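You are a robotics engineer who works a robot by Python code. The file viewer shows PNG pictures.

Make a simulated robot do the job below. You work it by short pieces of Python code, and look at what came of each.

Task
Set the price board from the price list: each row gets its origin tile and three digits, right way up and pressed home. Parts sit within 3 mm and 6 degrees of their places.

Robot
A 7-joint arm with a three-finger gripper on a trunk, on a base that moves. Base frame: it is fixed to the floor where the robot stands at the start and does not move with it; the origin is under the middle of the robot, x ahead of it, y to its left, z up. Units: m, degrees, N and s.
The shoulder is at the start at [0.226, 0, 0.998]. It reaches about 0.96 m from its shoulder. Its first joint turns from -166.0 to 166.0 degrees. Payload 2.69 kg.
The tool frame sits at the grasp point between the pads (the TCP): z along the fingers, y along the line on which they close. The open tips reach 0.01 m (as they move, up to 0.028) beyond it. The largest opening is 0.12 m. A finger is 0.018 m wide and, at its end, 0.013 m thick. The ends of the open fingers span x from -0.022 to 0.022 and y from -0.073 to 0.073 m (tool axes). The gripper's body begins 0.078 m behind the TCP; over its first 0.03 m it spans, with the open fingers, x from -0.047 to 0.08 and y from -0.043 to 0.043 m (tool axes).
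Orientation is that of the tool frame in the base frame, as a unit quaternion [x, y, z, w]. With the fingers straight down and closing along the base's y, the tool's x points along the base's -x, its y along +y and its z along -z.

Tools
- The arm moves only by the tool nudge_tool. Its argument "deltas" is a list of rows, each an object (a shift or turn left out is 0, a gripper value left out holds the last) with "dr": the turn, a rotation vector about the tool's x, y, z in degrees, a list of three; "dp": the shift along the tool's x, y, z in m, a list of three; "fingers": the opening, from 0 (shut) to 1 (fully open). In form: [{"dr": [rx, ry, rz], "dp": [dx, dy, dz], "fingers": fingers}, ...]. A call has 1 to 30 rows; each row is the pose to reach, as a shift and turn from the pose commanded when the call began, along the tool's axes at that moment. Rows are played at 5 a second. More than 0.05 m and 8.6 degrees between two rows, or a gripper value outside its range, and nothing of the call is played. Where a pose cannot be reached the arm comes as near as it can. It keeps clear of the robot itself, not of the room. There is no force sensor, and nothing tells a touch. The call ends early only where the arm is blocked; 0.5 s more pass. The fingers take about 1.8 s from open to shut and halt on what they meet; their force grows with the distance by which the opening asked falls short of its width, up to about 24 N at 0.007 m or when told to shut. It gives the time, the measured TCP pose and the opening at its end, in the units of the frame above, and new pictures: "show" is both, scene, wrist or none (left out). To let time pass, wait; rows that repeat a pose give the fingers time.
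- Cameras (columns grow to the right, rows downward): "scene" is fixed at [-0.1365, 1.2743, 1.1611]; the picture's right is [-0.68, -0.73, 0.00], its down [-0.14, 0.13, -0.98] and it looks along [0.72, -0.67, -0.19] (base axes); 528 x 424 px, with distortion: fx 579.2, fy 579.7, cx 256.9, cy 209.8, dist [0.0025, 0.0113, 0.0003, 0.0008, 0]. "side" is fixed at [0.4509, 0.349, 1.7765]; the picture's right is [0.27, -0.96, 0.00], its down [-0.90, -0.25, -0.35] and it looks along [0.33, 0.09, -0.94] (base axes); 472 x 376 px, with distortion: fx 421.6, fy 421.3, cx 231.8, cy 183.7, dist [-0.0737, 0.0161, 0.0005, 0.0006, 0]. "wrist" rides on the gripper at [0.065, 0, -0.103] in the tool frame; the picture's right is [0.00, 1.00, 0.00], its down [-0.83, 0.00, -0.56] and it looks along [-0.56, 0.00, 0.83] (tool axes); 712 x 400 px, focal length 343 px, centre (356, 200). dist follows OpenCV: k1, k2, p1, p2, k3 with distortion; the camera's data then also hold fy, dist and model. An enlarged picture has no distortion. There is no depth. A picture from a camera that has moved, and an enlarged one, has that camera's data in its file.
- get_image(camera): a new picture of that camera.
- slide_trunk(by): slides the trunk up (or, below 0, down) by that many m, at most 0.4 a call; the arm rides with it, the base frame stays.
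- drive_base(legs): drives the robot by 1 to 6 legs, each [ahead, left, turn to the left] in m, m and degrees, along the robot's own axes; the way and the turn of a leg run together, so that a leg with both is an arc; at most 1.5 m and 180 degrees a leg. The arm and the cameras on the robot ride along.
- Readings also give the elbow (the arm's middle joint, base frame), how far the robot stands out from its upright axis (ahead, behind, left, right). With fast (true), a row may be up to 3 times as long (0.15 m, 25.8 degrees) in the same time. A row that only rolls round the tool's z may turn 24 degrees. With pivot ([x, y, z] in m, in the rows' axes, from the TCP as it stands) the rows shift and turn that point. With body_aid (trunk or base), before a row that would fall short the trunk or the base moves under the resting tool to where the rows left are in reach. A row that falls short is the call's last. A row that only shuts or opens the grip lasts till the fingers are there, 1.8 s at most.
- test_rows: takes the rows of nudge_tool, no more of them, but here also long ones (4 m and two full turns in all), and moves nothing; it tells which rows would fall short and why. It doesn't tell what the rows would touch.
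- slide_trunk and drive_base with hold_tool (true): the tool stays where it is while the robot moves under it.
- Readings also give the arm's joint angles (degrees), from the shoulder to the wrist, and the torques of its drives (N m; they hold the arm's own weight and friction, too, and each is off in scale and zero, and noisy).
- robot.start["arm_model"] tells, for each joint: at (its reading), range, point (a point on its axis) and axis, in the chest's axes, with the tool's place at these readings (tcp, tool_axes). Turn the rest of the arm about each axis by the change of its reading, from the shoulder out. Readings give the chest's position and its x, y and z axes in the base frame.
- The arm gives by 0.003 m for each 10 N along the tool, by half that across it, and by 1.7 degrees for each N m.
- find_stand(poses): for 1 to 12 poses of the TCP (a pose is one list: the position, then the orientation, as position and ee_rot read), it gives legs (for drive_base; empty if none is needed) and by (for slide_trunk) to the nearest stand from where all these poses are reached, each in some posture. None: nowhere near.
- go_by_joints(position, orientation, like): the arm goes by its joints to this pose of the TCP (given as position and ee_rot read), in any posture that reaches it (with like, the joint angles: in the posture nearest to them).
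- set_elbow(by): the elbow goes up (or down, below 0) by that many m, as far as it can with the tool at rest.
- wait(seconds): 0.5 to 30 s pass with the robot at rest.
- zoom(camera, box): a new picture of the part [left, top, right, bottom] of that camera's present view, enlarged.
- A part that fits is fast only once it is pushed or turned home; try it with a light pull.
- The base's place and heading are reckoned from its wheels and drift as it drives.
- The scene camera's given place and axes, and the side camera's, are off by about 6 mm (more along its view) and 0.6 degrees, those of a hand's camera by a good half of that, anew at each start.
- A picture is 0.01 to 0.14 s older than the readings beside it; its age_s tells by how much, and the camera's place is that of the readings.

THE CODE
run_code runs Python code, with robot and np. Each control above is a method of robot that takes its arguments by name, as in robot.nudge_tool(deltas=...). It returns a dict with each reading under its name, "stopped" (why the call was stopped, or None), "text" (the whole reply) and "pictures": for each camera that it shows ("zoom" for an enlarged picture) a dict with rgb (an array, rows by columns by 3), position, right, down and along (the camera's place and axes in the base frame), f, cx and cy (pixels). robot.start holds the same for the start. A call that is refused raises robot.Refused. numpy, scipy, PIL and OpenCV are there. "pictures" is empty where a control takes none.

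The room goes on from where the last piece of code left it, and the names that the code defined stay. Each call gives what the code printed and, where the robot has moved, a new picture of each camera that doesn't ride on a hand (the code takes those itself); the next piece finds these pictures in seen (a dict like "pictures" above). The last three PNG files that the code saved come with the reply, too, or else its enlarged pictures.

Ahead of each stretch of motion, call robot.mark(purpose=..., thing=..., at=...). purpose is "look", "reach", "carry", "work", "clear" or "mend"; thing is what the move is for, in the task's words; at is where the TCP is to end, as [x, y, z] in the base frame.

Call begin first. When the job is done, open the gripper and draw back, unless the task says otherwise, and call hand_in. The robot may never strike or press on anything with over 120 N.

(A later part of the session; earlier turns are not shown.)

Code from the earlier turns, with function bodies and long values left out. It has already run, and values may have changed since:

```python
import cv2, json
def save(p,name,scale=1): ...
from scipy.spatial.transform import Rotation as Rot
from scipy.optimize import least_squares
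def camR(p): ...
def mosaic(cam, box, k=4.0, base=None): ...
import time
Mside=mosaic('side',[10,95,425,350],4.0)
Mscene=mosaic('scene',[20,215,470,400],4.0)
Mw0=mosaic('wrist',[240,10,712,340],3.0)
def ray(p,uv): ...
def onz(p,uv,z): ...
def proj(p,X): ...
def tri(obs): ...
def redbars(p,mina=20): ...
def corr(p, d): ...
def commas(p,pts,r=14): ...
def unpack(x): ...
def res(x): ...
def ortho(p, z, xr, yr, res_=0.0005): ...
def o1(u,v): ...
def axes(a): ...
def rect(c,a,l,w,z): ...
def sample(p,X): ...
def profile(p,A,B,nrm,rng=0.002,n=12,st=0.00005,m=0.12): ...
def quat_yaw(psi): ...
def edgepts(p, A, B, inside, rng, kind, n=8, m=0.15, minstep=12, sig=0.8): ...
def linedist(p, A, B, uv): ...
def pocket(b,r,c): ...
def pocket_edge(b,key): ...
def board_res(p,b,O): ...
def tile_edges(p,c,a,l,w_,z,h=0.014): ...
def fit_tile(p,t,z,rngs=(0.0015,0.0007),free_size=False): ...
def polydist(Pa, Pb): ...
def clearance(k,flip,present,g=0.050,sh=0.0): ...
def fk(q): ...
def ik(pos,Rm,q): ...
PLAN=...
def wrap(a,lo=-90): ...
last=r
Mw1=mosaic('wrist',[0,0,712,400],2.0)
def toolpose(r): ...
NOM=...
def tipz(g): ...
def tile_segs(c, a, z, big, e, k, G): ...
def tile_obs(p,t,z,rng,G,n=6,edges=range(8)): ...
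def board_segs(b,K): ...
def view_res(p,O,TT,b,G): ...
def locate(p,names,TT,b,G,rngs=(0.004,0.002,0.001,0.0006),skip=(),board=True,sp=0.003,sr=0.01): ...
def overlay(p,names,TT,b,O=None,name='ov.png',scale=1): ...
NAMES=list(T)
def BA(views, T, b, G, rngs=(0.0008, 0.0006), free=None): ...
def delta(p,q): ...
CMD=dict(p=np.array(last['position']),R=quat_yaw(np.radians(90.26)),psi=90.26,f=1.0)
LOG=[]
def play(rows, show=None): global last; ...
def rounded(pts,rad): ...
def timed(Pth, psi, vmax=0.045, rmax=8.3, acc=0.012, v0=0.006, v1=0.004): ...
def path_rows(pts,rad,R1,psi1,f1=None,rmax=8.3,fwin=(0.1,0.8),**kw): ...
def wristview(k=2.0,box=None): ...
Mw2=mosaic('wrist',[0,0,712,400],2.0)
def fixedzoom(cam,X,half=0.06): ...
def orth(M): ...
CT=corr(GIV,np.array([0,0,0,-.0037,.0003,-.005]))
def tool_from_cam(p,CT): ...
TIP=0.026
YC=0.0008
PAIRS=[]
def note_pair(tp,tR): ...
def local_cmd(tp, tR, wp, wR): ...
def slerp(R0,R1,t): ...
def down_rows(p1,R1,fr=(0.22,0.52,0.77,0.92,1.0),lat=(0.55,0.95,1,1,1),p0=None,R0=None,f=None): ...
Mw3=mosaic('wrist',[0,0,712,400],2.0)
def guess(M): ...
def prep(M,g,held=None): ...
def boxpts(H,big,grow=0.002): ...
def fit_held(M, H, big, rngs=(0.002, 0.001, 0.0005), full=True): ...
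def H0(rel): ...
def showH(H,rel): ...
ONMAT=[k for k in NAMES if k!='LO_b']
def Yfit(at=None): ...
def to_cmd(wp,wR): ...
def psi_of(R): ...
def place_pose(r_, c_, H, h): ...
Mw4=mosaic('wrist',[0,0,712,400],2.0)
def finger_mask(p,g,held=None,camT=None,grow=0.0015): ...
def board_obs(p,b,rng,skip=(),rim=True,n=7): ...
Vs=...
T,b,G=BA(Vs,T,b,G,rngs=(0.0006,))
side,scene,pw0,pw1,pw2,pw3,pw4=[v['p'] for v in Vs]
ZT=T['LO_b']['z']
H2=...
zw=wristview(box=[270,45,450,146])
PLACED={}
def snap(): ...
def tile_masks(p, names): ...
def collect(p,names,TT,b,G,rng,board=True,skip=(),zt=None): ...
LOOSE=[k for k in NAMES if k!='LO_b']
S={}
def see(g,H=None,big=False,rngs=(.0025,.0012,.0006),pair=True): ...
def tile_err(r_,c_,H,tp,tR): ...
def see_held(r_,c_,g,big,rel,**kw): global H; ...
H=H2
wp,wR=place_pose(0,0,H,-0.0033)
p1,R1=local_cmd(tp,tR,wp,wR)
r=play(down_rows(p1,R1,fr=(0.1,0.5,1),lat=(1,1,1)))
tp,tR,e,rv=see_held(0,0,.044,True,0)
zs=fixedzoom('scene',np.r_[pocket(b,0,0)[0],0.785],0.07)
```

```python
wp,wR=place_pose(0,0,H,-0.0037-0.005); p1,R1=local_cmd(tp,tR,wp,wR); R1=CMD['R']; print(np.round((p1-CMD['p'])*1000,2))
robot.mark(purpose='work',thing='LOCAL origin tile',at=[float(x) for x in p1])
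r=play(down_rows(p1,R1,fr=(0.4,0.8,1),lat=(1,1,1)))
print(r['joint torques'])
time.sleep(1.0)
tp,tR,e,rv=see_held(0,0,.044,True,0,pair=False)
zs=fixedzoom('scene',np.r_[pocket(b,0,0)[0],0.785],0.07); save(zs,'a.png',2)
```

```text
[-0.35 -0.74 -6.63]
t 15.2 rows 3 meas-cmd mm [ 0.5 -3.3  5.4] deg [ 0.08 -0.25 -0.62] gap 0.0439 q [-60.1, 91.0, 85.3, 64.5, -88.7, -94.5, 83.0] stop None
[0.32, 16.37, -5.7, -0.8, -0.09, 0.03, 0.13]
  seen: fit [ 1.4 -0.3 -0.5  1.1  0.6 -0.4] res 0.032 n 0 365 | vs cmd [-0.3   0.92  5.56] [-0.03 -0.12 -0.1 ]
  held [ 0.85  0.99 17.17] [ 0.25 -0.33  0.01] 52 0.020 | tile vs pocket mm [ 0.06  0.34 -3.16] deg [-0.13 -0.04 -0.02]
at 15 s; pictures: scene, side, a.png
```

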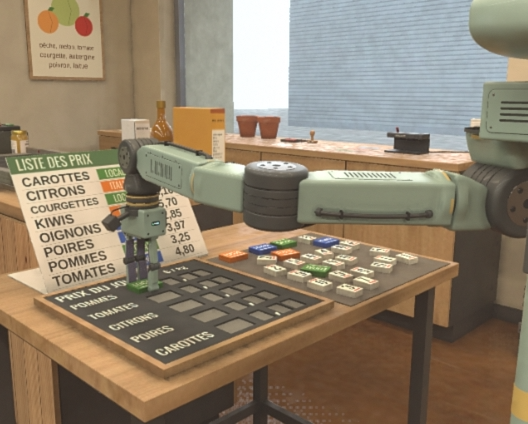

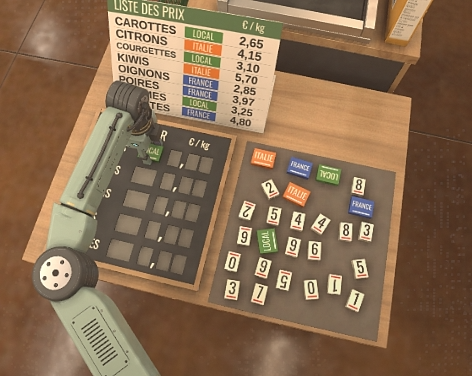

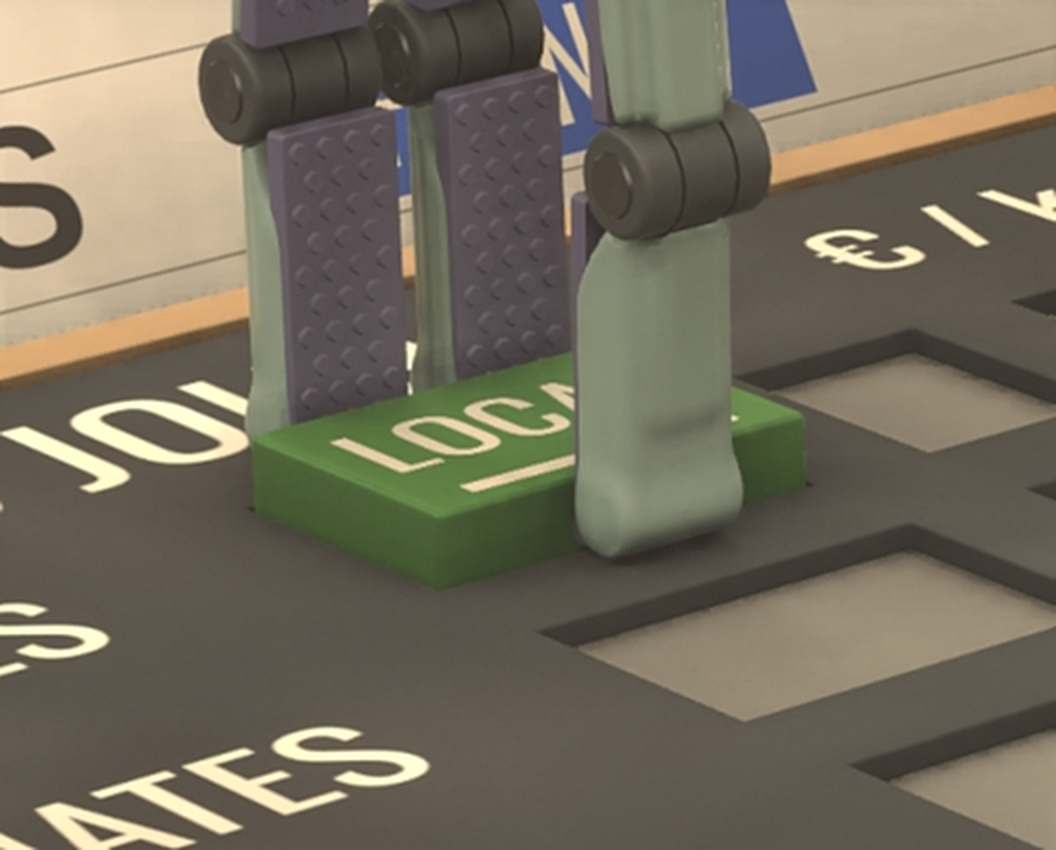

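```python
e_press=e.copy(); tp_press=tp.copy()
p1=CMD['p']+[0,0,0.0076]
robot.mark(purpose='work',thing='LOCAL origin tile',at=[float(x) for x in p1])
r=play(down_rows(p1,CMD['R'],fr=(0.5,0.85,1),lat=(1,1,1)))
print(r['joint torques'])
time.sleep(1.0)
tp,tR,e,rv=see_held(0,0,.044,True,0,pair=False); print(np.round((tp-tp_press)*1000,2))
zs=fixedzoom('scene',np.r_[pocket(b,0,0)[0],0.785],0.07); save(zs,'a.png',2)
```

```text
t 16.1 rows 3 meas-cmd mm [ 0.6 -3.2 -2.2] deg [-0.09 -0.09 -0.62] gap 0.0439 q [-60.2, 91.0, 85.1, 64.7, -88.7, -94.7, 82.9] stop None
[-0.17, 25.13, -11.08, -0.36, -0.11, -0.13, 0.11]
  seen: fit [ 1.3 -0.3 -0.5  0.8  0.7 -0.4] res 0.032 n 0 363 | vs cmd [-0.28  0.97 -2.04] [-0.09 -0.06 -0.09]
  held [ 0.81  0.98 17.24] [ 0.29 -0.39 -0.  ] 52 0.018 | tile vs pocket mm [ 0.03  0.3  -3.24] deg [-0.24  0.06 -0.  ]
[ 0.02  0.05 -0.01]
at 16 s; pictures: scene, side, a.png
```

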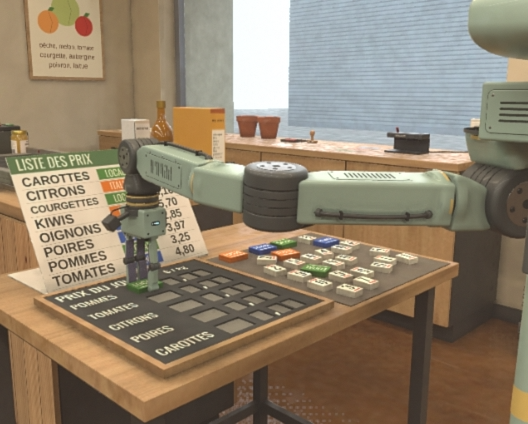

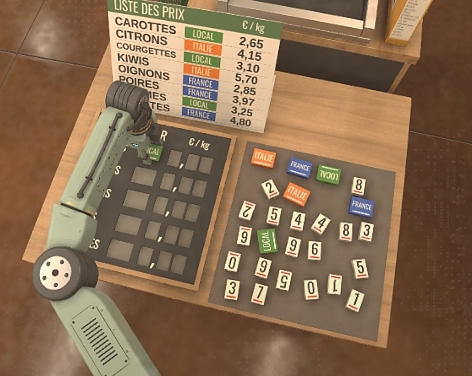

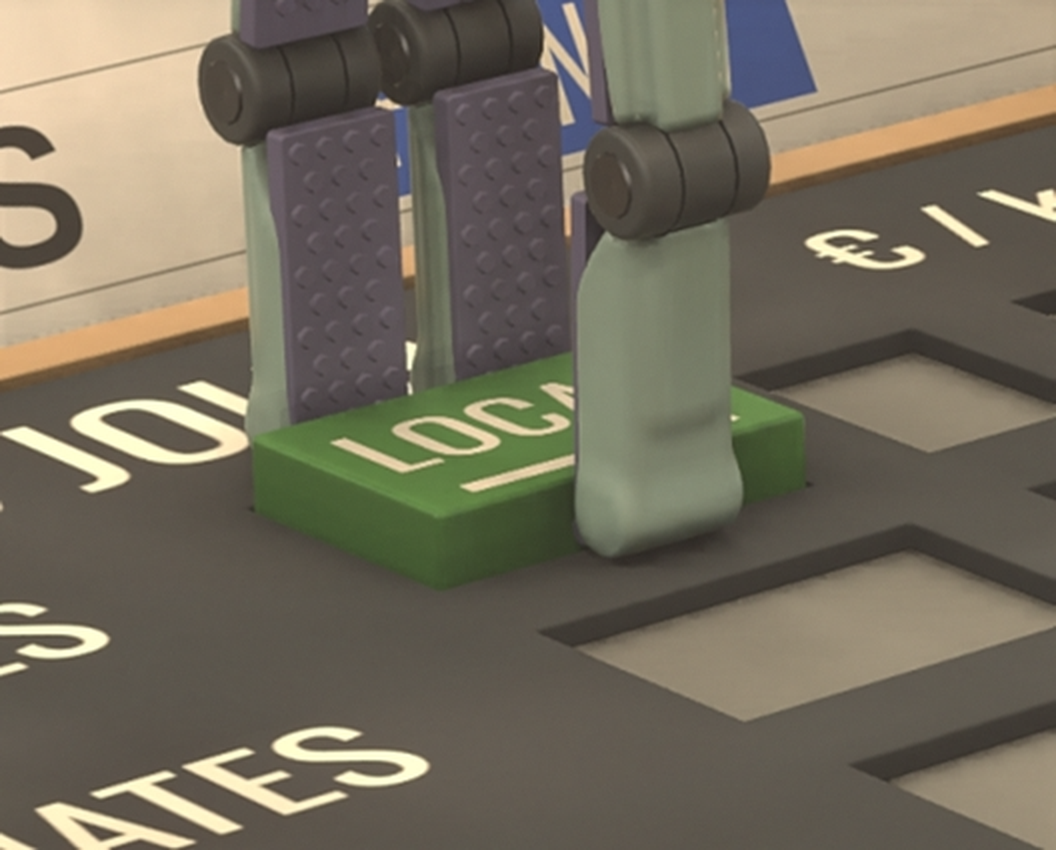

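```python
for L_ in LOG:
    r_=L_['r']; q=np.radians(r_['joint angles']); p_,R_,pts,axs=fk(q); Jz=np.cross(axs,p_-pts)[:,2]
    print(r_['t'],r_['joint torques'],np.round((np.array(r_['position'])-L_['cmd'][0])*1000,1),np.round(Jz,2))
```

```text
6.9 [-0.33, 20.62, -10.37, -0.7, 0.06, 0.06, 0.08] [-1.2 -3.2  0.3] [-0.    0.46 -0.38 -0.01 -0.   -0.   -0.  ]
9.3 [-0.15, 20.48, -10.51, -0.54, -0.01, 0.0, 0.08] [-2.8 -4.6  0.5] [-0.    0.45 -0.38 -0.    0.   -0.    0.  ]
12.7 [-0.47, 22.63, -9.58, -0.05, 0.01, 0.07, 0.07] [ 1.  -4.7 -0.8] [ 0.    0.54 -0.35  0.02  0.    0.    0.  ]
13.3 [-0.58, 22.88, -9.66, 0.06, 0.05, 0.08, 0.07] [ 0.7 -4.9 -2. ] [ 0.    0.55 -0.34  0.02  0.    0.    0.  ]
14.3 [0.0, 21.78, -8.95, -0.26, 0.08, 0.09, 0.12] [ 1.2 -2.8 -0.1] [ 0.    0.55 -0.34  0.01  0.    0.    0.  ]
15.2 [0.32, 16.37, -5.7, -0.8, -0.09, 0.03, 0.13] [ 0.5 -3.3  5.4] [ 0.    0.55 -0.34  0.01  0.    0.    0.  ]
16.1 [-0.17, 25.13, -11.08, -0.36, -0.11, -0.13, 0.11] [ 0.6 -3.2 -2.2] [ 0.    0.55 -0.34  0.01  0.    0.    0.  ]
at 16 s; pictures: none, as the robot has not moved
```

```python
GD=0.007; YC=0.001
def L3(p): return [round(float(x),4) for x in p]
def label(k):
    n_=k.split('_')[0]; return {'LO':'LOCAL origin tile','FR':'FRANCE origin tile','IT':'ITALIE origin tile'}.get(n_,'digit tile '+n_)
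def gripw(k,rel): return .044 if rel%180==0 else T[k]['w']
def settle(): time.sleep(0.6)
def fit_placed(k,pw):
    t=T[k]; x=np.r_[t['c'],t['a'],t['z']]
    mk=lambda y:{k:dict(c=y[:2],a=y[2],z=y[3],w=t['w'],l=.044)}
    for rng in (.001,.0005):
        O=collect(pw,[k],mk(x),b,G,rng,board=False); x0=x.copy()
        x=least_squares(lambda y:np.r_[view_res(pw,O,mk(y),b,G)/5e-5,(y-x0)/[.002,.002,.02,.002]],x,loss='soft_l1',x_scale=1e-3).x
    return mk(x)[k],len(O['uv'])
def release(k,r_,c_,rel):
    g=gripw(k,rel)+0.007; f=g/0.12
    top=S['tp']+S['tR'].apply(H[0]); T[k].update(c=top[:2],z=top[2],a=b[2]+np.radians(S['rv'][2]))
    p0=CMD['p'].copy(); R0=CMD['R']; p1=p0+[0,0,0.016]
    robot.mark(purpose='clear',thing=label(k),at=L3(p1))
    play([(p0,R0,f),(p0+[0,0,.006],R0,f),(p1,R0,f)]); settle()
    PLACED[k]=(r_,c_); M=snap(); M['mask']=finger_mask(M,g,None,CT)
    pw,d,O,m=locate(guess(M),LOOSE+[j for j in PLACED if j!=k],T,b,G,rngs=(.0025,.0012,.0006),skip=tuple(PLACED.values()),sp=.0015,sr=.003)
    tp,tR=tool_from_cam(pw,CT); Ry,ty=Yfit(); print('  free vs cmd',np.round((tp-Ry.apply(CMD['p'])-ty)*1000,2),last['joint torques'][:4])
    t,n_=fit_placed(k,pw); T[k].update(t); u,v=axes(b[2]); e=t['c']-pocket(b,r_,c_)[0]
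    print('  SEATED',k,'off mm %.2f %.2f, top over board %.2f, turn %.2f'%(e@u*1000,e@v*1000,(t['z']-b[3])*1000,np.degrees(t['a']-b[2])),n_)
    S.update(Mrel=M)
def finger_clear(k,rel,g,sh,lat):
    t=T[k]; a=t['a']+np.radians(rel); u,v=axes(a); c=t['c']+u*sh+v*lat
    F=[rect(c+u*(g/2+.0065),a,.013,.044,0)[:,:2],rect(c-u*(g/2+.0065),a,.013,.018,0)[:,:2]]
    return [min(polydist(f_,rect(T[j]['c'],T[j]['a'],.044,T[j]['w'],0)[:,:2]) for j in LOOSE if j!=k) for f_ in F]
def grasp_plan(k,rel,lat=0.0):
    w_=gripw(k,rel); best=None
    for g in w_+np.array([.005,.006,.007,.008,.009]):
        for sh in np.arange(-.002,.00201,.0005):
            sc=min(min(finger_clear(k,rel,g,sh,lat)),(g-w_)/2-abs(sh))-0.05*abs(sh)
            if best is None or sc>best[0]: best=(sc,g,sh)
    return best
def grasp_pose(k,rel,sh,lat,h):
    t=T[k]; a=t['a']+np.radians(rel); u,v=axes(a); wR=quat_yaw(a)
    return np.r_[t['c']+u*sh+v*lat,ZT+h]-wR.apply([0,YC,TIP]),wR
def transit(p1,R1,zc,f1=None,r0=0.02,r1=0.02):
    p0=CMD['p']; L=np.linalg.norm(p1[:2]-p0[:2]); psi1=psi_of(R1)
    pts=[p0,np.r_[p0[:2],zc],np.r_[p1[:2],zc],p1]; rad=[(r0,min(.05,L*.45)),(min(.06,L*.45),r1)]
    rows=path_rows(pts,rad,R1,psi1,f1=f1)
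    return rows
def reach(k,rel,lat=0.0):
    sc,g,sh=grasp_plan(k,rel,lat); S.update(g=g,sh=sh,lat=lat); print(k,'clearance %.1f opening %.0f shift %.1f'%(sc*1000,g*1000,sh*1000))
    wp,wR=grasp_pose(k,rel,sh,lat,0.010); p1,R1=to_cmd(wp,wR)
    robot.mark(purpose='reach',thing=label(k),at=L3(p1-[0,0,.017]))
    play(transit(p1,R1,p1[2]+0.030,f1=(g+.0005)/.12,r0=0.02,r1=0.022)); settle()
    M,tp,tR=see(g)
    print('  hover error',np.round(wR.inv().apply(tp-wp)*1000,2),np.round((tR*wR.inv()).as_rotvec(degrees=True),2))
    t,n_=fit_placed(k,S['pw']); print('  tile moved',np.round((t['c']-T[k]['c'])*1000,2),round((t['z']-ZT)*1000,2),round(np.degrees(t['a']-T[k]['a']),2),n_)
def strip(*ims,name='v.png',h=400):
    ims=[i['rgb'] if isinstance(i,dict) else i for i in ims]
    save(np.hstack([cv2.resize(i,(int(i.shape[1]*h/i.shape[0]),h),interpolation=cv2.INTER_AREA) for i in ims]),name)
release('LO_b',0,0,0)
reach('3_b',0)
strip(S['Mrel'],S['M'])
```

```text
t 17.4 rows 3 meas-cmd mm [ 1.3 -3.5 -0.5] deg [-0.   -0.17 -0.62] gap 0.0511 q [-60.0, 92.2, 83.9, 64.1, -89.2, -96.1, 83.1] stop None
  free vs cmd [-0.31  1.24 -0.27] [0.16, 22.89, -9.48, -0.55]
  SEATED LO_b off mm 0.08 0.36, top over board 10.99, turn -0.08 40
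3_b clearance 3.5 opening 51 shift 0.0
t 20.5 rows 13 meas-cmd mm [-2.7 -1.3  0.3] deg [ 0.08 -0.18 -0.53] gap 0.0511 q [-72.2, 91.4, 81.0, 143.4, -97.9, -94.1, 11.7] stop None
  seen: fit [-0.7 -1.2 -0.7  0.6 -1.2 -0.3] res 0.025 n 259 0 | vs cmd [-1.   -0.09  1.59] [ 0.04 -0.14 -0.03]
  hover error [-0.04 -1.56 -1.34] [ 0.05 -0.16 -0.04]
  tile moved [-0.01  0.26] 0.45 0.04 40
at 20 s; pictures: scene, side, v.png
```

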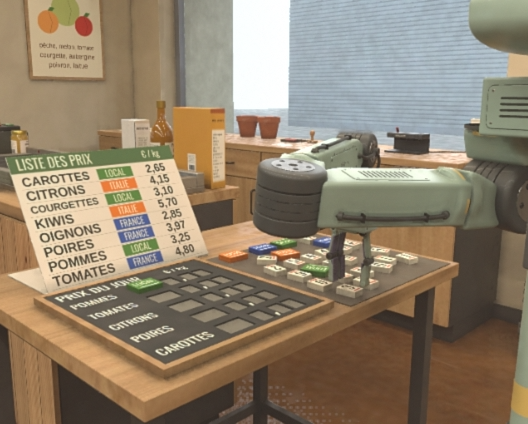

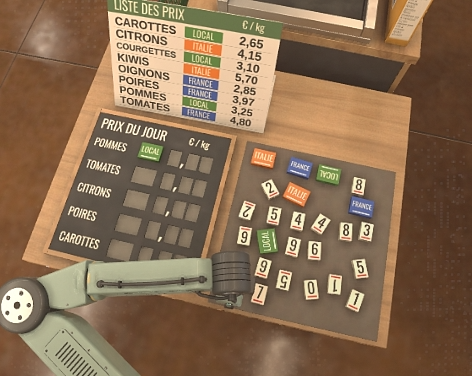

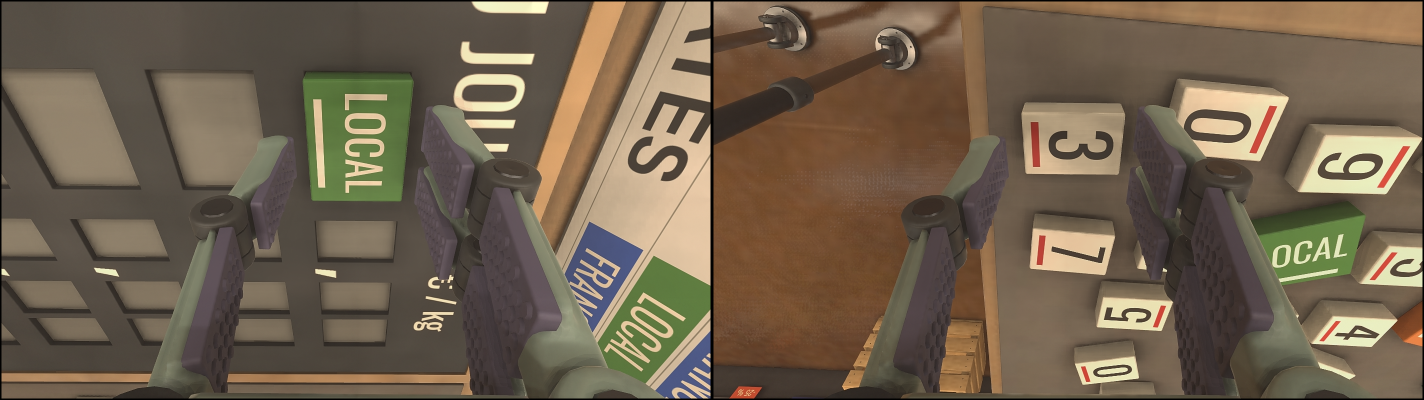

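```python
def edge_report(pw,k,t=None):
    TT={k:T[k] if t is None else t}; O=collect(pw,[k],TT,b,G,.0007,board=False); r_=view_res(pw,O,TT,b,G)*1000
    print(k,[(int(e),round(float(O['k'][O['e']==e].mean()),2),round(float(np.median(r_[O['e']==e])),3)) for e in sorted(set(O['e']))])
for k in ('3_b','7_a','6_b','5_c'): edge_report(S['pw'],k)
for k in ('LO_a','FR_b','4_b','6_a'): edge_report(pw2,k)
edge_report(pw2,'LO_b',dict(c=np.array([0.82473246,0.20180203]),a=-0.02591,z=ZT,w=.058))
zw=wristview(box=[280,80,440,190]); save(zw,'b.png',2)
```

```text
3_b [(0, -0.18, -0.081), (1, -0.57, -0.007), (2, -0.14, -0.076), (3, 0.36, -0.144), (4, -0.18, 0.012), (5, -0.57, 0.012), (6, -0.14, 0.002), (7, 0.36, 0.03)]
7_a [(0, -0.28, -0.019), (1, -1.03, 0.001), (2, -0.04, -0.049), (3, 0.81, 0.046), (4, -0.28, -0.007), (5, -1.03, 0.034), (6, -0.04, 0.016), (7, 0.81, 0.01)]
6_b [(0, 0.82, 0.221), (1, 0.41, -0.025), (2, -1.13, -0.02), (3, -0.62, -0.004), (4, 0.82, -0.007), (5, 0.41, 0.04), (6, -1.13, 0.013), (7, -0.62, -0.026)]
5_c [(0, 0.26, 0.042), (1, 1.17, 0.059), (3, -1.38, -0.013)]
LO_a [(0, 0.3, 0.208), (2, -0.58, 0.062), (3, -0.47, 0.275), (4, 0.3, 0.002), (5, 0.1, 0.04), (6, -0.58, 0.001), (7, -0.47, -0.018)]
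FR_b [(0, -0.16, -0.172), (1, -1.1, -0.047), (2, -0.13, -0.124), (3, 0.72, -0.08), (4, -0.16, -0.011), (5, -1.1, 0.019), (6, -0.13, 0.001), (7, 0.72, -0.003)]
4_b [(0, 0.16, -0.11), (1, -0.54, -0.002), (2, -0.44, -0.013), (3, 0.34, -0.046), (4, 0.16, 0.009), (5, -0.54, -0.019), (6, -0.44, -0.001), (7, 0.34, 0.022)]
6_a [(0, 0.78, -0.114), (1, -0.26, -0.033), (2, -1.06, -0.043), (4, 0.78, 0.018), (5, -0.26, 0.014), (6, -1.06, -0.001), (7, 0.06, -0.023)]
LO_b [(0, -0.15, -0.18), (1, -0.59, -0.113), (2, -0.14, -0.114), (3, 0.21, -0.168), (4, -0.15, 0.026), (5, -0.59, 0.005), (6, -0.14, -0.001), (7, 0.21, 0.024)]
at 20 s; pictures: b.png
```

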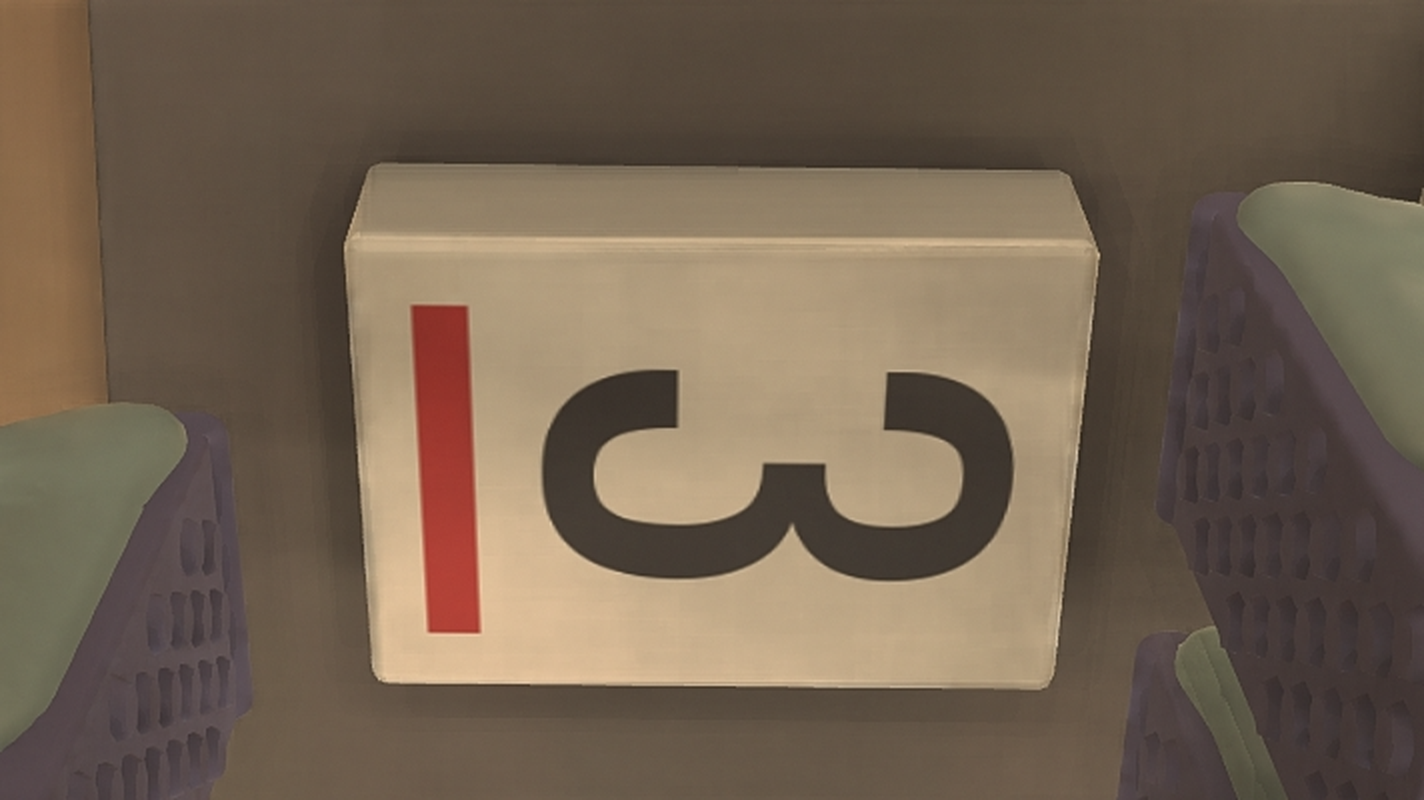

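```python
G[9:12]=[.0440,.02998,.05788]
t,n_=fit_placed('3_b',S['pw']); print(np.round((t['c']-T['3_b']['c'])*1000,2),round((t['z']-ZT)*1000,2))
T['LO_b']['z']-=.0005; T['LO_b']['c']=T['LO_b']['c']-[0,.00025]
def grip(k,rel):
    global H
    wp,wR=grasp_pose(k,rel,S['sh'],S['lat'],-GD); p1,R1=local_cmd(S['tp'],S['tR'],wp,wR)
    f=(gripw(k,rel)-0.008)/.12
    rows=down_rows(p1,R1,fr=(0.2,0.55,0.85,1.0),lat=(0.85,1,1,1)); rows+=[rows[-1],(p1,R1,f)]
    robot.mark(purpose='reach',thing=label(k),at=L3(p1))
    r=play(rows); settle(); LOOSE.remove(k); big=T[k]['w']>.04
    h0=H0(rel); H=(h0[0]+[-S['lat'],0,0],h0[1])
    M,tp,tR=see(gripw(k,rel),H,big,pair=False); H,n_,m_,q,O=fit_held(M,H,big)
    print('  grip error',np.round(wR.inv().apply(tp-wp)*1000,2),'held',*showH(H,rel),n_,'%.3f'%m_,'top z',round((tp+tR.apply(H[0]))[2]*1000-ZT*1000,2))
    S['Mgrip']=M
    assert abs(r['finger_gap']-gripw(k,rel))<0.002 and m_<0.06 and 0.0160<H[0][2]<0.0215
def carry(k,r_,c_,rel,h=0.005):
    wp,wR=place_pose(r_,c_,H,h); p1,R1=to_cmd(wp,wR)
    robot.mark(purpose='carry',thing=label(k),at=L3(p1-[0,0,h+.0036]))
    play(transit(p1,R1,CMD['p'][2]+0.048,r0=0.025,r1=0.02)); settle()
    return see_held(r_,c_,gripw(k,rel),T[k]['w']>.04,rel)
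def align(k,r_,c_,rel,h=0.0015):
    wp,wR=place_pose(r_,c_,H,h); p1,R1=local_cmd(S['tp'],S['tR'],wp,wR)
    play(down_rows(p1,R1,fr=(0.5,1),lat=(0.9,1))); settle()
    return see_held(r_,c_,gripw(k,rel),T[k]['w']>.04,rel)
grip('3_b',0); carry('3_b',0,1,0); align('3_b',0,1,0)
strip(S['Mgrip'],S['M'])
```

```text
[-0.01  0.05] -0.01
t 22.7 rows 6 meas-cmd mm [-1.5 -1.9 -0.6] deg [-0.3   0.04 -0.73] gap 0.0438 q [-72.4, 90.2, 84.7, 143.2, -94.7, -92.7, 12.4] stop None
  seen: fit [ 0.3 -2.3 -1.3  2.5  0.   0. ] res 0.034 n 161 0 | vs cmd [-0.5  -0.06  0.2 ] [-0.33  0.11 -0.09]
  grip error [-0.04  0.45  1.39] held [-0.11  0.82 18.01] [-0.07  0.    0.02] 52 0.011 top z -0.4
t 25.7 rows 13 meas-cmd mm [-0.7 -2.4 -3.7] deg [-0.07 -0.28 -0.56] gap 0.0438 q [-58.7, 91.2, 84.7, 72.1, -89.6, -95.3, 73.8] stop None
  seen: fit [-0.7 -0.3 -0.8  0.2 -0.8  0.4] res 0.039 n 28 323 | vs cmd [-0.6   0.24 -1.52] [-0.09 -0.14  0.05]
  held [-0.09  0.83 17.89] [-0.13  0.01  0.06] 51 0.009 | tile vs pocket mm [-0.1   0.52  4.5 ] deg [-0.11 -0.21  0.02]
t 26.5 rows 2 meas-cmd mm [ 0.  -3.7  0.7] deg [ 0.06 -0.09 -0.54] gap 0.0438 q [-58.4, 91.1, 84.9, 71.8, -89.4, -95.5, 73.8] stop None
  seen: fit [ 0.6 -0.3 -1.2  0.   1.5 -0. ] res 0.034 n 22 316 | vs cmd [-0.39  0.59 -0.38] [0.12 0.02 0.06]
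  held [-0.12  0.82 17.95] [-0.23  0.03  0.06] 52 0.009 | tile vs pocket mm [0.08 0.56 2.55] deg [0.26 0.04 0.02]
at 27 s; pictures: scene, side, v.png
```

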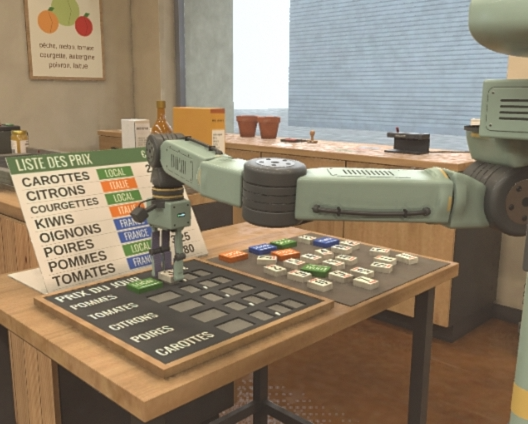

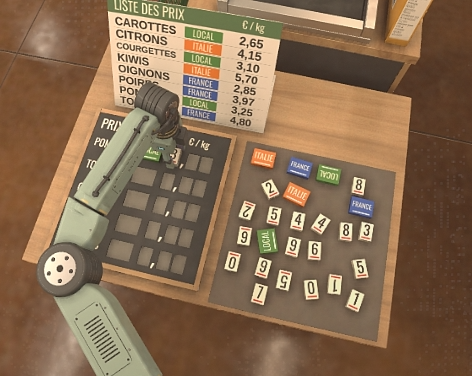

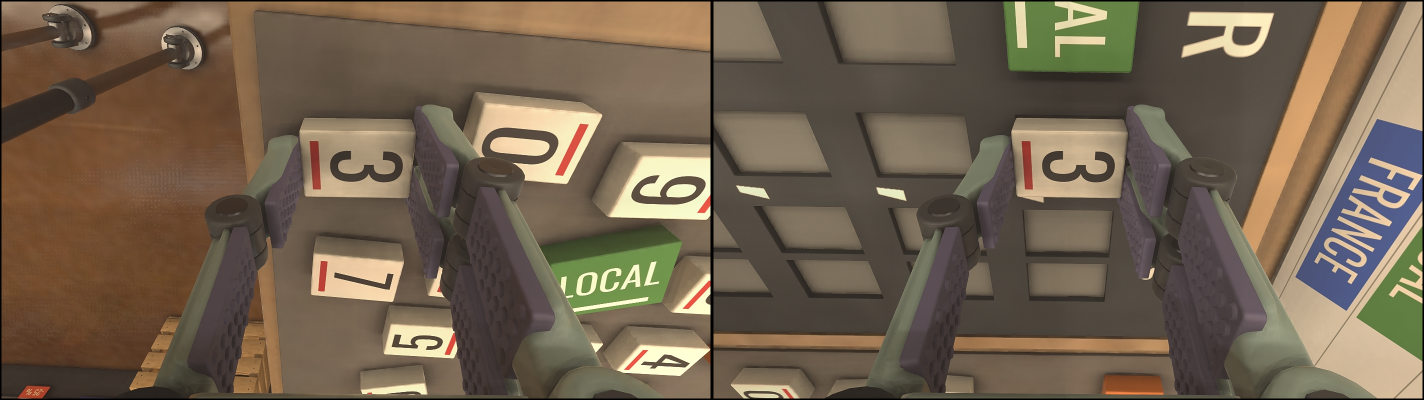

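```python
def insert(k,r_,c_,rel,gain=1.3):
    wp,wR=place_pose(r_,c_,H,-0.0033); p1,R1=local_cmd(S['tp'],S['tR'],wp,wR)
    p1[:2]=CMD['p'][:2]+(p1[:2]-CMD['p'][:2])*gain; R1=slerp(CMD['R'],R1,0.5)
    play(down_rows(p1,R1,fr=(0.15,0.55,1),lat=(1,1,1))); settle()
    return see_held(r_,c_,gripw(k,rel),T[k]['w']>.04,rel,pair=False)
def press_pull(k,r_,c_,rel,give=0.0058):
    big=T[k]['w']>.04; g=gripw(k,rel); e=S['e']; u,v=axes(b[2])
    tq0=np.array(last['joint torques'])
    d=np.r_[-0.5*(u*e[0]+v*e[1])/1000,-(e[2]+3.7)/1000-give]; p1=CMD['p']+d
    robot.mark(purpose='work',thing=label(k),at=L3(p1))
    play(down_rows(p1,CMD['R'],fr=(0.45,0.85,1),lat=(1,1,1))); settle(); tq1=np.array(last['joint torques'])
    see_held(r_,c_,g,big,rel,pair=False); z1=S['e'][2]; t1=S['tp'].copy()
    assert z1<-3.3,'not on the floor'
    p1=CMD['p']+[0,0,give+0.0022]
    play(down_rows(p1,CMD['R'],fr=(0.5,0.85,1),lat=(1,1,1))); settle(); tq2=np.array(last['joint torques'])
    see_held(r_,c_,g,big,rel,pair=False); z2=S['e'][2]
    p_,R_,pts,axs=fk(np.radians(last['joint angles'])); J=np.cross(axs,p_-pts)[1:3,2]; S['J']=J; S['tqpull']=tq2
    print('  PRESS %.1f N, PULL %.1f N, rise %.2f mm (hand %.2f)'%((tq0-tq1)[1:3]@J/(J@J),(tq2-tq0)[1:3]@J/(J@J),z2-z1,(S['tp'][2]-t1[2])*1000))
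    assert z2-z1<0.3,'came loose'
insert('3_b',0,1,0)
if S['e'][2]<-1.2: press_pull('3_b',0,1,0)
strip(S['M'],fixedzoom('scene',np.r_[pocket(b,0,1)[0],0.785],0.07))
```

```text
t 27.4 rows 3 meas-cmd mm [ 0.9 -3.6 -0.7] deg [ 0.19 -0.06 -0.53] gap 0.0438 q [-58.3, 90.7, 85.1, 71.8, -89.0, -95.2, 73.8] stop None
  seen: fit [ 0.5  0.1 -0.5 -0.4  0.2  0.4] res 0.032 n 16 307 | vs cmd [0.03 0.69 0.51] [0.25 0.06 0.1 ]
  held [-0.17  0.8  18.04] [-0.29  0.05  0.03] 52 0.013 | tile vs pocket mm [ 0.35  0.03 -2.49] deg [0.28 0.01 0.08]
t 28.1 rows 3 meas-cmd mm [-0.2 -3.5  5. ] deg [ 0.03 -0.06 -0.53] gap 0.0438 q [-58.3, 90.4, 85.0, 71.7, -89.0, -95.2, 73.9] stop None
  seen: fit [ 0.7  0.3 -0.1  1.5  0.6 -0.8] res 0.032 n 16 300 | vs cmd [-0.19  0.56  5.85] [0.02 0.07 0.1 ]
  held [-0.06  0.82 17.83] [-0.33  0.05  0.05] 52 0.012 | tile vs pocket mm [-0.03 -0.11 -3.96] deg [ 0.05 -0.01  0.06]
t 28.9 rows 3 meas-cmd mm [-0.2 -3.5 -2.9] deg [-0.13 -0.07 -0.53] gap 0.0438 q [-58.4, 90.4, 84.8, 71.8, -89.0, -95.4, 73.9] stop None
  seen: fit [ 0.6  0.2 -0.1  0.3  1.  -0.7] res 0.030 n 16 300 | vs cmd [-0.18  0.65 -2.15] [-0.12  0.12  0.1 ]
  held [-0.05  0.82 17.81] [-0.35  0.05  0.04] 52 0.012 | tile vs pocket mm [-0.04 -0.1  -3.94] deg [-0.09  0.02  0.07]
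  PRESS 8.9 N, PULL 5.1 N, rise 0.02 mm (hand -0.00)
at 29 s; pictures: scene, side, v.png
```

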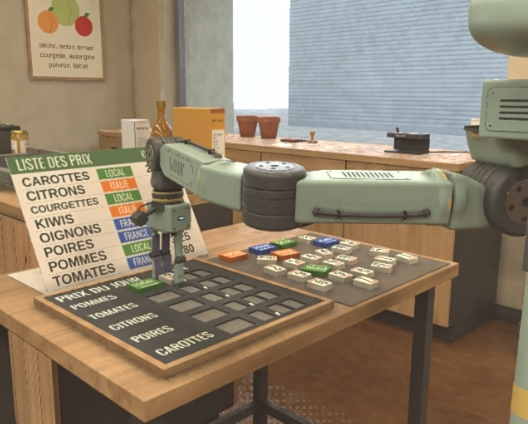

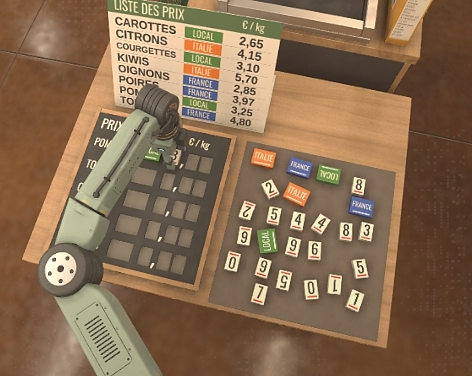

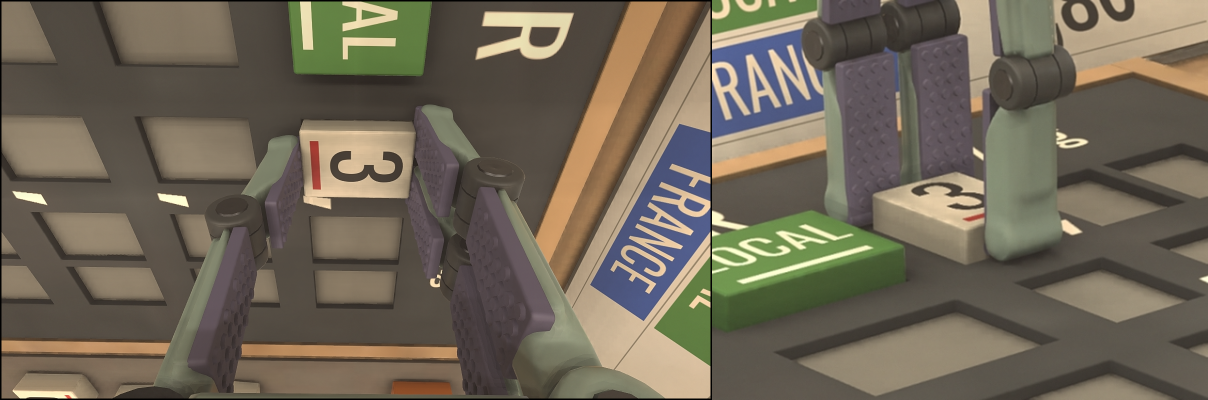

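```python
def seat(k,r_,c_,rel):
    align(k,r_,c_,rel)
    if np.abs(S['e'][:2]).max()>0.9: align(k,r_,c_,rel,h=0.0010)
    insert(k,r_,c_,rel)
    assert S['e'][2]<-1.2,'not inside'
    press_pull(k,r_,c_,rel)
def cycle(i,lat=0.0):
    release(*PLAN[i-1]); k,r_,c_,rel=PLAN[i]
    reach(k,rel,lat); Mh=S['M']; grip(k,rel); carry(k,r_,c_,rel); seat(k,r_,c_,rel)
    strip(S['Mgrip'],S['M'])
cycle(2)
t,n_=fit_placed('LO_b',S['pw']); print((t['z']-b[3])*1000,n_)
```

```text
t 30.2 rows 3 meas-cmd mm [ 0.  -3.5  0.4] deg [-0.05  0.02 -0.37] gap 0.0513 q [-58.1, 91.5, 83.5, 71.3, -89.7, -96.9, 74.0] stop None
  free vs cmd [0.16 0.26 0.58] [0.19, 22.15, -10.01, -0.59]
  SEATED 3_b off mm 0.00 0.03, top over board 10.18, turn 0.12 40
2_a clearance 4.5 opening 53 shift 0.0
t 32.9 rows 10 meas-cmd mm [-2.8 -2.7  0.2] deg [-0.11 -0.23 -0.39] gap 0.0531 q [-42.7, 92.7, 85.5, 89.8, -92.7, -94.3, 0.9] stop None
  seen: fit [-0.1  0.3 -0.4  0.6  0.5  0.9] res 0.030 n 357 0 | vs cmd [ 0.3  -0.48  1.22] [-0.14 -0.04  0.17]
  hover error [-0.26 -0.84 -0.54] [-0.16 -0.04  0.19]
  tile moved [-0.01  0.  ] -0.04 -0.07 40
t 35.2 rows 6 meas-cmd mm [-2.1 -1.7  0.3] deg [-0.08  0.15 -0.61] gap 0.0442 q [-42.5, 91.2, 86.6, 89.5, -91.3, -93.6, 1.6] stop None
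  seen: fit [-0.1  0.  -1.   0.2 -0.1  1. ] res 0.029 n 269 0 | vs cmd [ 0.89 -0.15  0.66] [-0.07  0.26 -0.08]
  grip error [-0.11  0.68  0.57] held [ 0.04  0.9  18.33] [ 0.07 -0.04  0.14] 52 0.018 top z 0.11
t 37.4 rows 9 meas-cmd mm [-2.2 -1.9 -0.9] deg [ 0.11 -0.07 -0.31] gap 0.0442 q [-56.8, 90.8, 84.3, 76.9, -89.4, -95.7, 66.9] stop None
  seen: fit [ 1.7 -1.6 -0.6  0.1 -1.6 -0.2] res 0.024 n 94 198 | vs cmd [-1.12  1.39 -0.28] [0.06 0.02 0.16]
  held [-0.02  0.88 18.46] [ 0.13 -0.05  0.17] 52 0.013 | tile vs pocket mm [-0.84  1.29  5.6 ] deg [0.06 0.08 0.15]
t 38.2 rows 2 meas-cmd mm [-0.6 -4.7  0.3] deg [ 0.25 -0.07 -0.81] gap 0.0442 q [-56.4, 90.5, 84.5, 76.7, -89.1, -95.4, 67.2] stop None
  seen: fit [ 0.3 -0.6 -0.7  0.7  0.1 -0.2] res 0.030 n 90 202 | vs cmd [-0.12 -0.25  0.08] [ 0.11  0.05 -0.13]
  held [-0.03  0.88 18.48] [ 0.17 -0.06  0.18] 52 0.012 | tile vs pocket mm [ 0.91 -1.7   1.85] deg [ 0.05  0.06 -0.32]
t 38.7 rows 2 meas-cmd mm [ 0.5 -3.8  0.5] deg [ 0.21  0.08 -0.48] gap 0.0442 q [-56.6, 90.4, 84.5, 76.8, -89.0, -95.3, 66.9] stop None
  seen: fit [ 0.1  0.4 -0.8 -0.6  0.5 -0.1] res 0.030 n 92 201 | vs cmd [ 0.15  0.09 -0.18] [0.13 0.11 0.02]
  held [-0.04  0.88 18.49] [ 0.2  -0.07  0.2 ] 52 0.010 | tile vs pocket mm [0.25 0.35 0.72] deg [0.03 0.09 0.14]
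t 39.6 rows 3 meas-cmd mm [ 0.6 -3.2  0.6] deg [ 0.22  0.12 -0.42] gap 0.0442 q [-56.6, 90.1, 84.7, 76.8, -88.7, -95.1, 66.9] stop None
  seen: fit [ 0.5  0.5 -0.8  1.1 -1.   1. ] res 0.028 n 88 194 | vs cmd [0.57 0.49 0.47] [0.15 0.16 0.1 ]
  held [-0.06  0.88 18.52] [ 0.2  -0.08  0.22] 52 0.010 | tile vs pocket mm [ 0.3   0.27 -2.68] deg [0.03 0.1  0.13]
t 40.4 rows 3 meas-cmd mm [ 0.5 -3.2  5. ] deg [ 0.14  0.04 -0.42] gap 0.0442 q [-56.6, 89.7, 84.6, 76.7, -88.5, -95.1, 66.9] stop None
  seen: fit [ 0.4 -0.6 -0.7  0.5  0.1 -0.3] res 0.030 n 85 193 | vs cmd [0.37 0.45 6.09] [0.06 0.13 0.11]
  held [-0.17  0.88 18.63] [ 0.28 -0.07  0.17] 52 0.009 | tile vs pocket mm [-0.06 -0.05 -4.  ] deg [-0.06  0.15  0.19]
t 41.2 rows 3 meas-cmd mm [ 0.5 -3.1 -3. ] deg [ 0.14  0.04 -0.33] gap 0.0442 q [-56.8, 89.7, 84.4, 77.1, -88.4, -95.2, 66.7] stop None
  seen: fit [ 0.1  0.3 -1.9 -1.2  0.6 -1.1] res 0.028 n 85 192 | vs cmd [ 0.31  0.51 -1.95] [-0.03  0.03  0.2 ]
  held [-0.21  0.89 18.63] [ 0.33 -0.06  0.26] 52 0.008 | tile vs pocket mm [-0.07 -0.08 -4.03] deg [-0.15  0.11  0.18]
  PRESS 12.2 N, PULL 2.4 N, rise -0.03 mm (hand -0.03)
10.487017538323261 0
at 41 s; pictures: scene, side, v.png
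```

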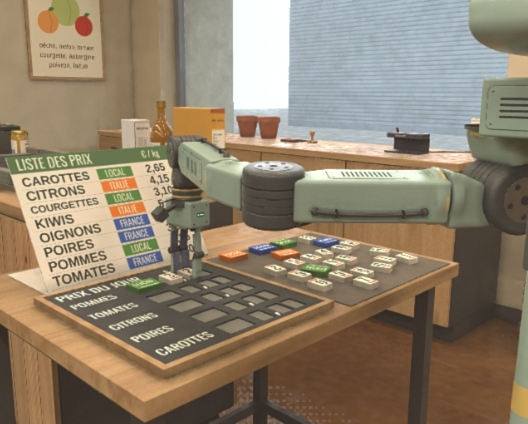

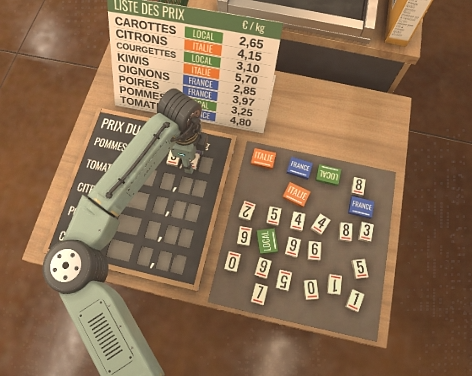

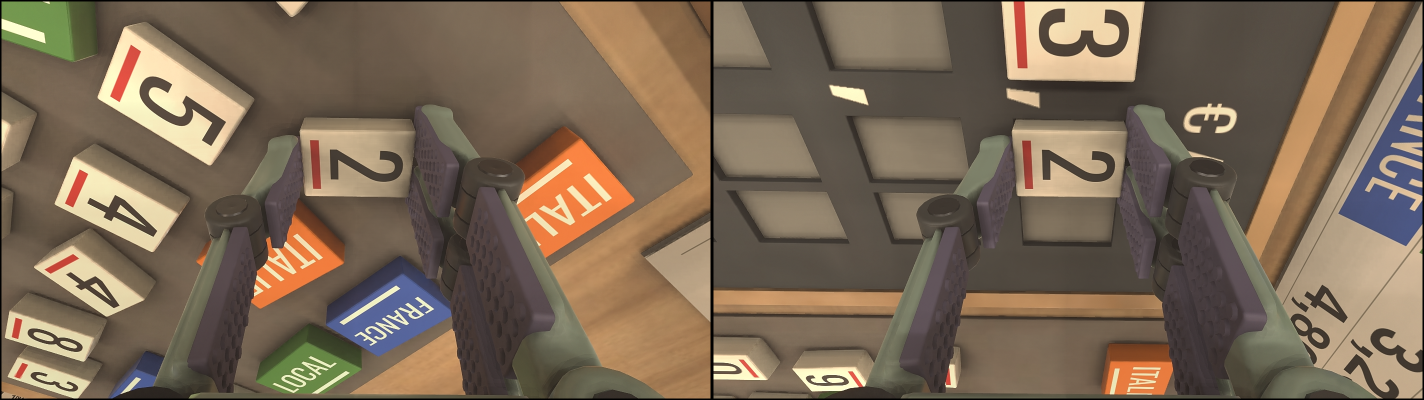

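```python
SLOW=[0,1,0,1,1,0,0,1,0,0,1,1]; print(len(PAIRS),len(SLOW))
def note_pair(tp,tR,slow=None): PAIRS.append((CMD['p'].copy(),CMD['R'],tp.copy(),tR)); SLOW.append(S.get('slow',0) if slow is None else slow)
def Yfit(at=None,R=None):
    w0=np.where(np.array(SLOW)>0,1,0.15)
    Ry=Rot.concatenate([s_[3]*s_[1].inv() for s_ in PAIRS]).mean(weights=w0)
    E=np.array([s_[2]-Ry.apply(s_[0]) for s_ in PAIRS]); w_=w0.copy()
    if at is not None:
        d2=np.array([np.sum((s_[2][:2]-at[:2])**2)+(0 if R is None else (0.08*(s_[3]*R.inv()).magnitude())**2) for s_ in PAIRS]); w_=w0/(0.07**2+d2)**2
    return Ry,(E*w_[:,None]).sum(0)/w_.sum()
def to_cmd(wp,wR):
    Ry,ty=Yfit(wp,wR); return Ry.inv().apply(wp-ty),Ry.inv()*wR
def blend(wp,wR,k):
    pa,Ra=local_cmd(S['tp'],S['tR'],wp,wR); pb,Rb=to_cmd(wp,wR); return pb+(pa-pb)*k,slerp(Rb,Ra,k)
def timed(Pth,psi,vmax=0.045,rmax=8.3,acc=0.012,dec=0.008,v0=0.006,v1=0.002):
    ds=np.maximum(np.linalg.norm(np.diff(Pth,axis=0),axis=1),1e-9); dr=np.abs(np.diff(psi))
    ds=np.maximum(ds,dr/rmax*vmax); S_=np.cumsum(ds)-ds/2; L=ds.sum()
    v=np.minimum(vmax,np.minimum(np.sqrt(v0**2+2*acc*S_),np.sqrt(v1**2+2*dec*(L-S_))))
    v=np.minimum(v,0.003+0.62*(L-S_))
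    tt=np.r_[0,np.cumsum(ds/v)]; N=int(np.ceil(tt[-1]))
    return np.interp(np.linspace(0,tt[-1],N+1)[1:],tt,np.arange(len(Pth)))
def align(k,r_,c_,rel,h=0.0015,kk=0.45):
    wp,wR=place_pose(r_,c_,H,h); p1,R1=blend(wp,wR,kk)
    play(down_rows(p1,R1,fr=(0.5,1),lat=(1,1))); settle(); S['slow']=1
    o=see_held(r_,c_,gripw(k,rel),T[k]['w']>.04,rel); S['slow']=0; return o
def seat(k,r_,c_,rel):
    align(k,r_,c_,rel)
    if np.abs(S['e'][:2]).max()>0.9: align(k,r_,c_,rel,h=0.0010,kk=0.8)
    insert(k,r_,c_,rel,gain=1.1)
    assert S['e'][2]<-1.2,'not inside'
    if np.abs(S['e'][:2]).max()<0.45: note_pair(S['tp']-[0,0,.0003],S['tR'],1)
    press_pull(k,r_,c_,rel)
def grip(k,rel):
    global H
    wp,wR=grasp_pose(k,rel,S['sh'],S['lat'],-GD); p1,R1=blend(wp,wR,0.6)
    f=(gripw(k,rel)-0.008)/.12
    rows=down_rows(p1,R1,fr=(0.2,0.55,0.85,1.0),lat=(0.85,1,1,1)); rows+=[rows[-1],(p1,R1,f)]
    robot.mark(purpose='reach',thing=label(k),at=L3(p1))
    r=play(rows); settle(); LOOSE.remove(k); big=T[k]['w']>.04
    h0=H0(rel); H=(h0[0]+[-S['lat'],0,0],h0[1]); S['slow']=1
    M,tp,tR=see(gripw(k,rel),H,big); S['slow']=0; H,n_,m_,q,O=fit_held(M,H,big)
    print('  grip error',np.round(wR.inv().apply(tp-wp)*1000,2),'held',*showH(H,rel),n_,'%.3f'%m_,'top z',round((tp+tR.apply(H[0]))[2]*1000-ZT*1000,2))
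    S['Mgrip']=M
    assert abs(r['finger_gap']-gripw(k,rel))<0.002 and m_<0.06 and 0.0160<H[0][2]<0.0215
assert len(PAIRS)==len(SLOW)
cycle(3)
```

```text
12 12
t 42.5 rows 3 meas-cmd mm [-0.7 -4.  -0.4] deg [ 0.06 -0.04 -0.33] gap 0.0513 q [-56.7, 92.1, 84.2, 76.7, -90.7, -95.8, 66.8] stop None
  free vs cmd [-0.12  0.45 -0.14] [0.22, 20.88, -10.37, -0.39]
  SEATED 2_a off mm 0.01 0.03, top over board 10.14, turn 0.28 40
5_b clearance 4.5 opening 53 shift 0.0
t 46.2 rows 17 meas-cmd mm [-3.5 -2.3  0.7] deg [-0.25 -0.2  -0.79] gap 0.0532 q [-18.1, 94.2, 86.4, 102.6, -94.7, -92.3, -16.0] stop None
  seen: fit [-1.1 -1.4  0.1  1.1 -0.6 -0.3] res 0.032 n 153 0 | vs cmd [0.91 0.38 1.33] [-0.13 -0.2  -0.22]
  hover error [ 0.34  0.34 -0.1 ] [-0.14 -0.21 -0.23]
  tile moved [0.   0.02] 0.05 -0.07 40
t 48.4 rows 6 meas-cmd mm [-4.6 -2.  -0.6] deg [ 0.28 -0.05 -0.45] gap 0.0442 q [-17.7, 92.8, 87.8, 102.4, -93.3, -91.7, -16.6] stop None
  seen: fit [-0.8 -0.5 -0.1  0.3  0.3  0.4] res 0.025 n 120 0 | vs cmd [0.18 0.03 1.07] [0.09 0.07 0.12]
  grip error [-0.11 -0.69  0.18] held [ 0.03  0.93 18.45] [ 0.07 -0.03 -0.22] 52 0.023 top z 0.37
t 52.3 rows 17 meas-cmd mm [ 0.3 -2.5  0.9] deg [ 0.27 -0.13 -0.14] gap 0.0442 q [-54.6, 91.9, 84.7, 79.1, -90.7, -95.3, 62.6] stop None
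  seen: fit [-0.6  0.6 -1.   1.   0.4 -0.9] res 0.026 n 145 136 | vs cmd [0.05 0.81 0.67] [ 0.02 -0.13  0.38]
  held [-0.05  0.93 18.55] [ 0.12 -0.07 -0.17] 52 0.017 | tile vs pocket mm [0.31 0.7  5.77] deg [-0.03 -0.09  0.34]
t 52.9 rows 2 meas-cmd mm [ 0.8 -3.1 -0.8] deg [ 0.   -0.23 -0.66] gap 0.0442 q [-54.6, 91.5, 84.9, 79.1, -90.4, -95.1, 63.1] stop None
  seen: fit [ 1.3 -0.4  0.5  1.1 -1.4  1. ] res 0.027 n 130 123 | vs cmd [0.6  0.55 0.11] [-0.06 -0.12 -0.01]
  held [-0.08  0.92 18.61] [ 0.15 -0.1  -0.15] 52 0.014 | tile vs pocket mm [0.75 0.09 1.33] deg [-0.11 -0.04 -0.2 ]
t 53.7 rows 3 meas-cmd mm [-0.2 -3.8  2.4] deg [ 0.04 -0.65 -0.75] gap 0.0442 q [-54.9, 91.2, 84.9, 79.8, -90.0, -94.7, 62.8] stop None
  seen: fit [-0.5  0.3 -0.8  0.2  1.4 -0.3] res 0.026 n 121 124 | vs cmd [ 0.62 -0.08  3.  ] [-0.04 -0.56 -0.23]
  held [-0.05  0.93 18.56] [ 0.17 -0.12 -0.11] 52 0.015 | tile vs pocket mm [ 0.19 -0.64 -0.36] deg [-0.07 -0.44 -0.36]
Traceback (most recent call last):
  File "code31", line 46, in <module>
    cycle(3)
    ~~~~~^^^
  File "code30", line 10, in cycle
    reach(k,rel,lat); Mh=S['M']; grip(k,rel); carry(k,r_,c_,rel); seat(k,r_,c_,rel)
                                                                  ~~~~^^^^^^^^^^^^^
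  File "code31", line 30, in seat
    assert S['e'][2]<-1.2,'not inside'
           ^^^^^^^^^^^^^^
AssertionError: not inside
at 54 s; pictures: scene, side, 393_zoom.png, 394_zoom.png, 395_zoom.png
```

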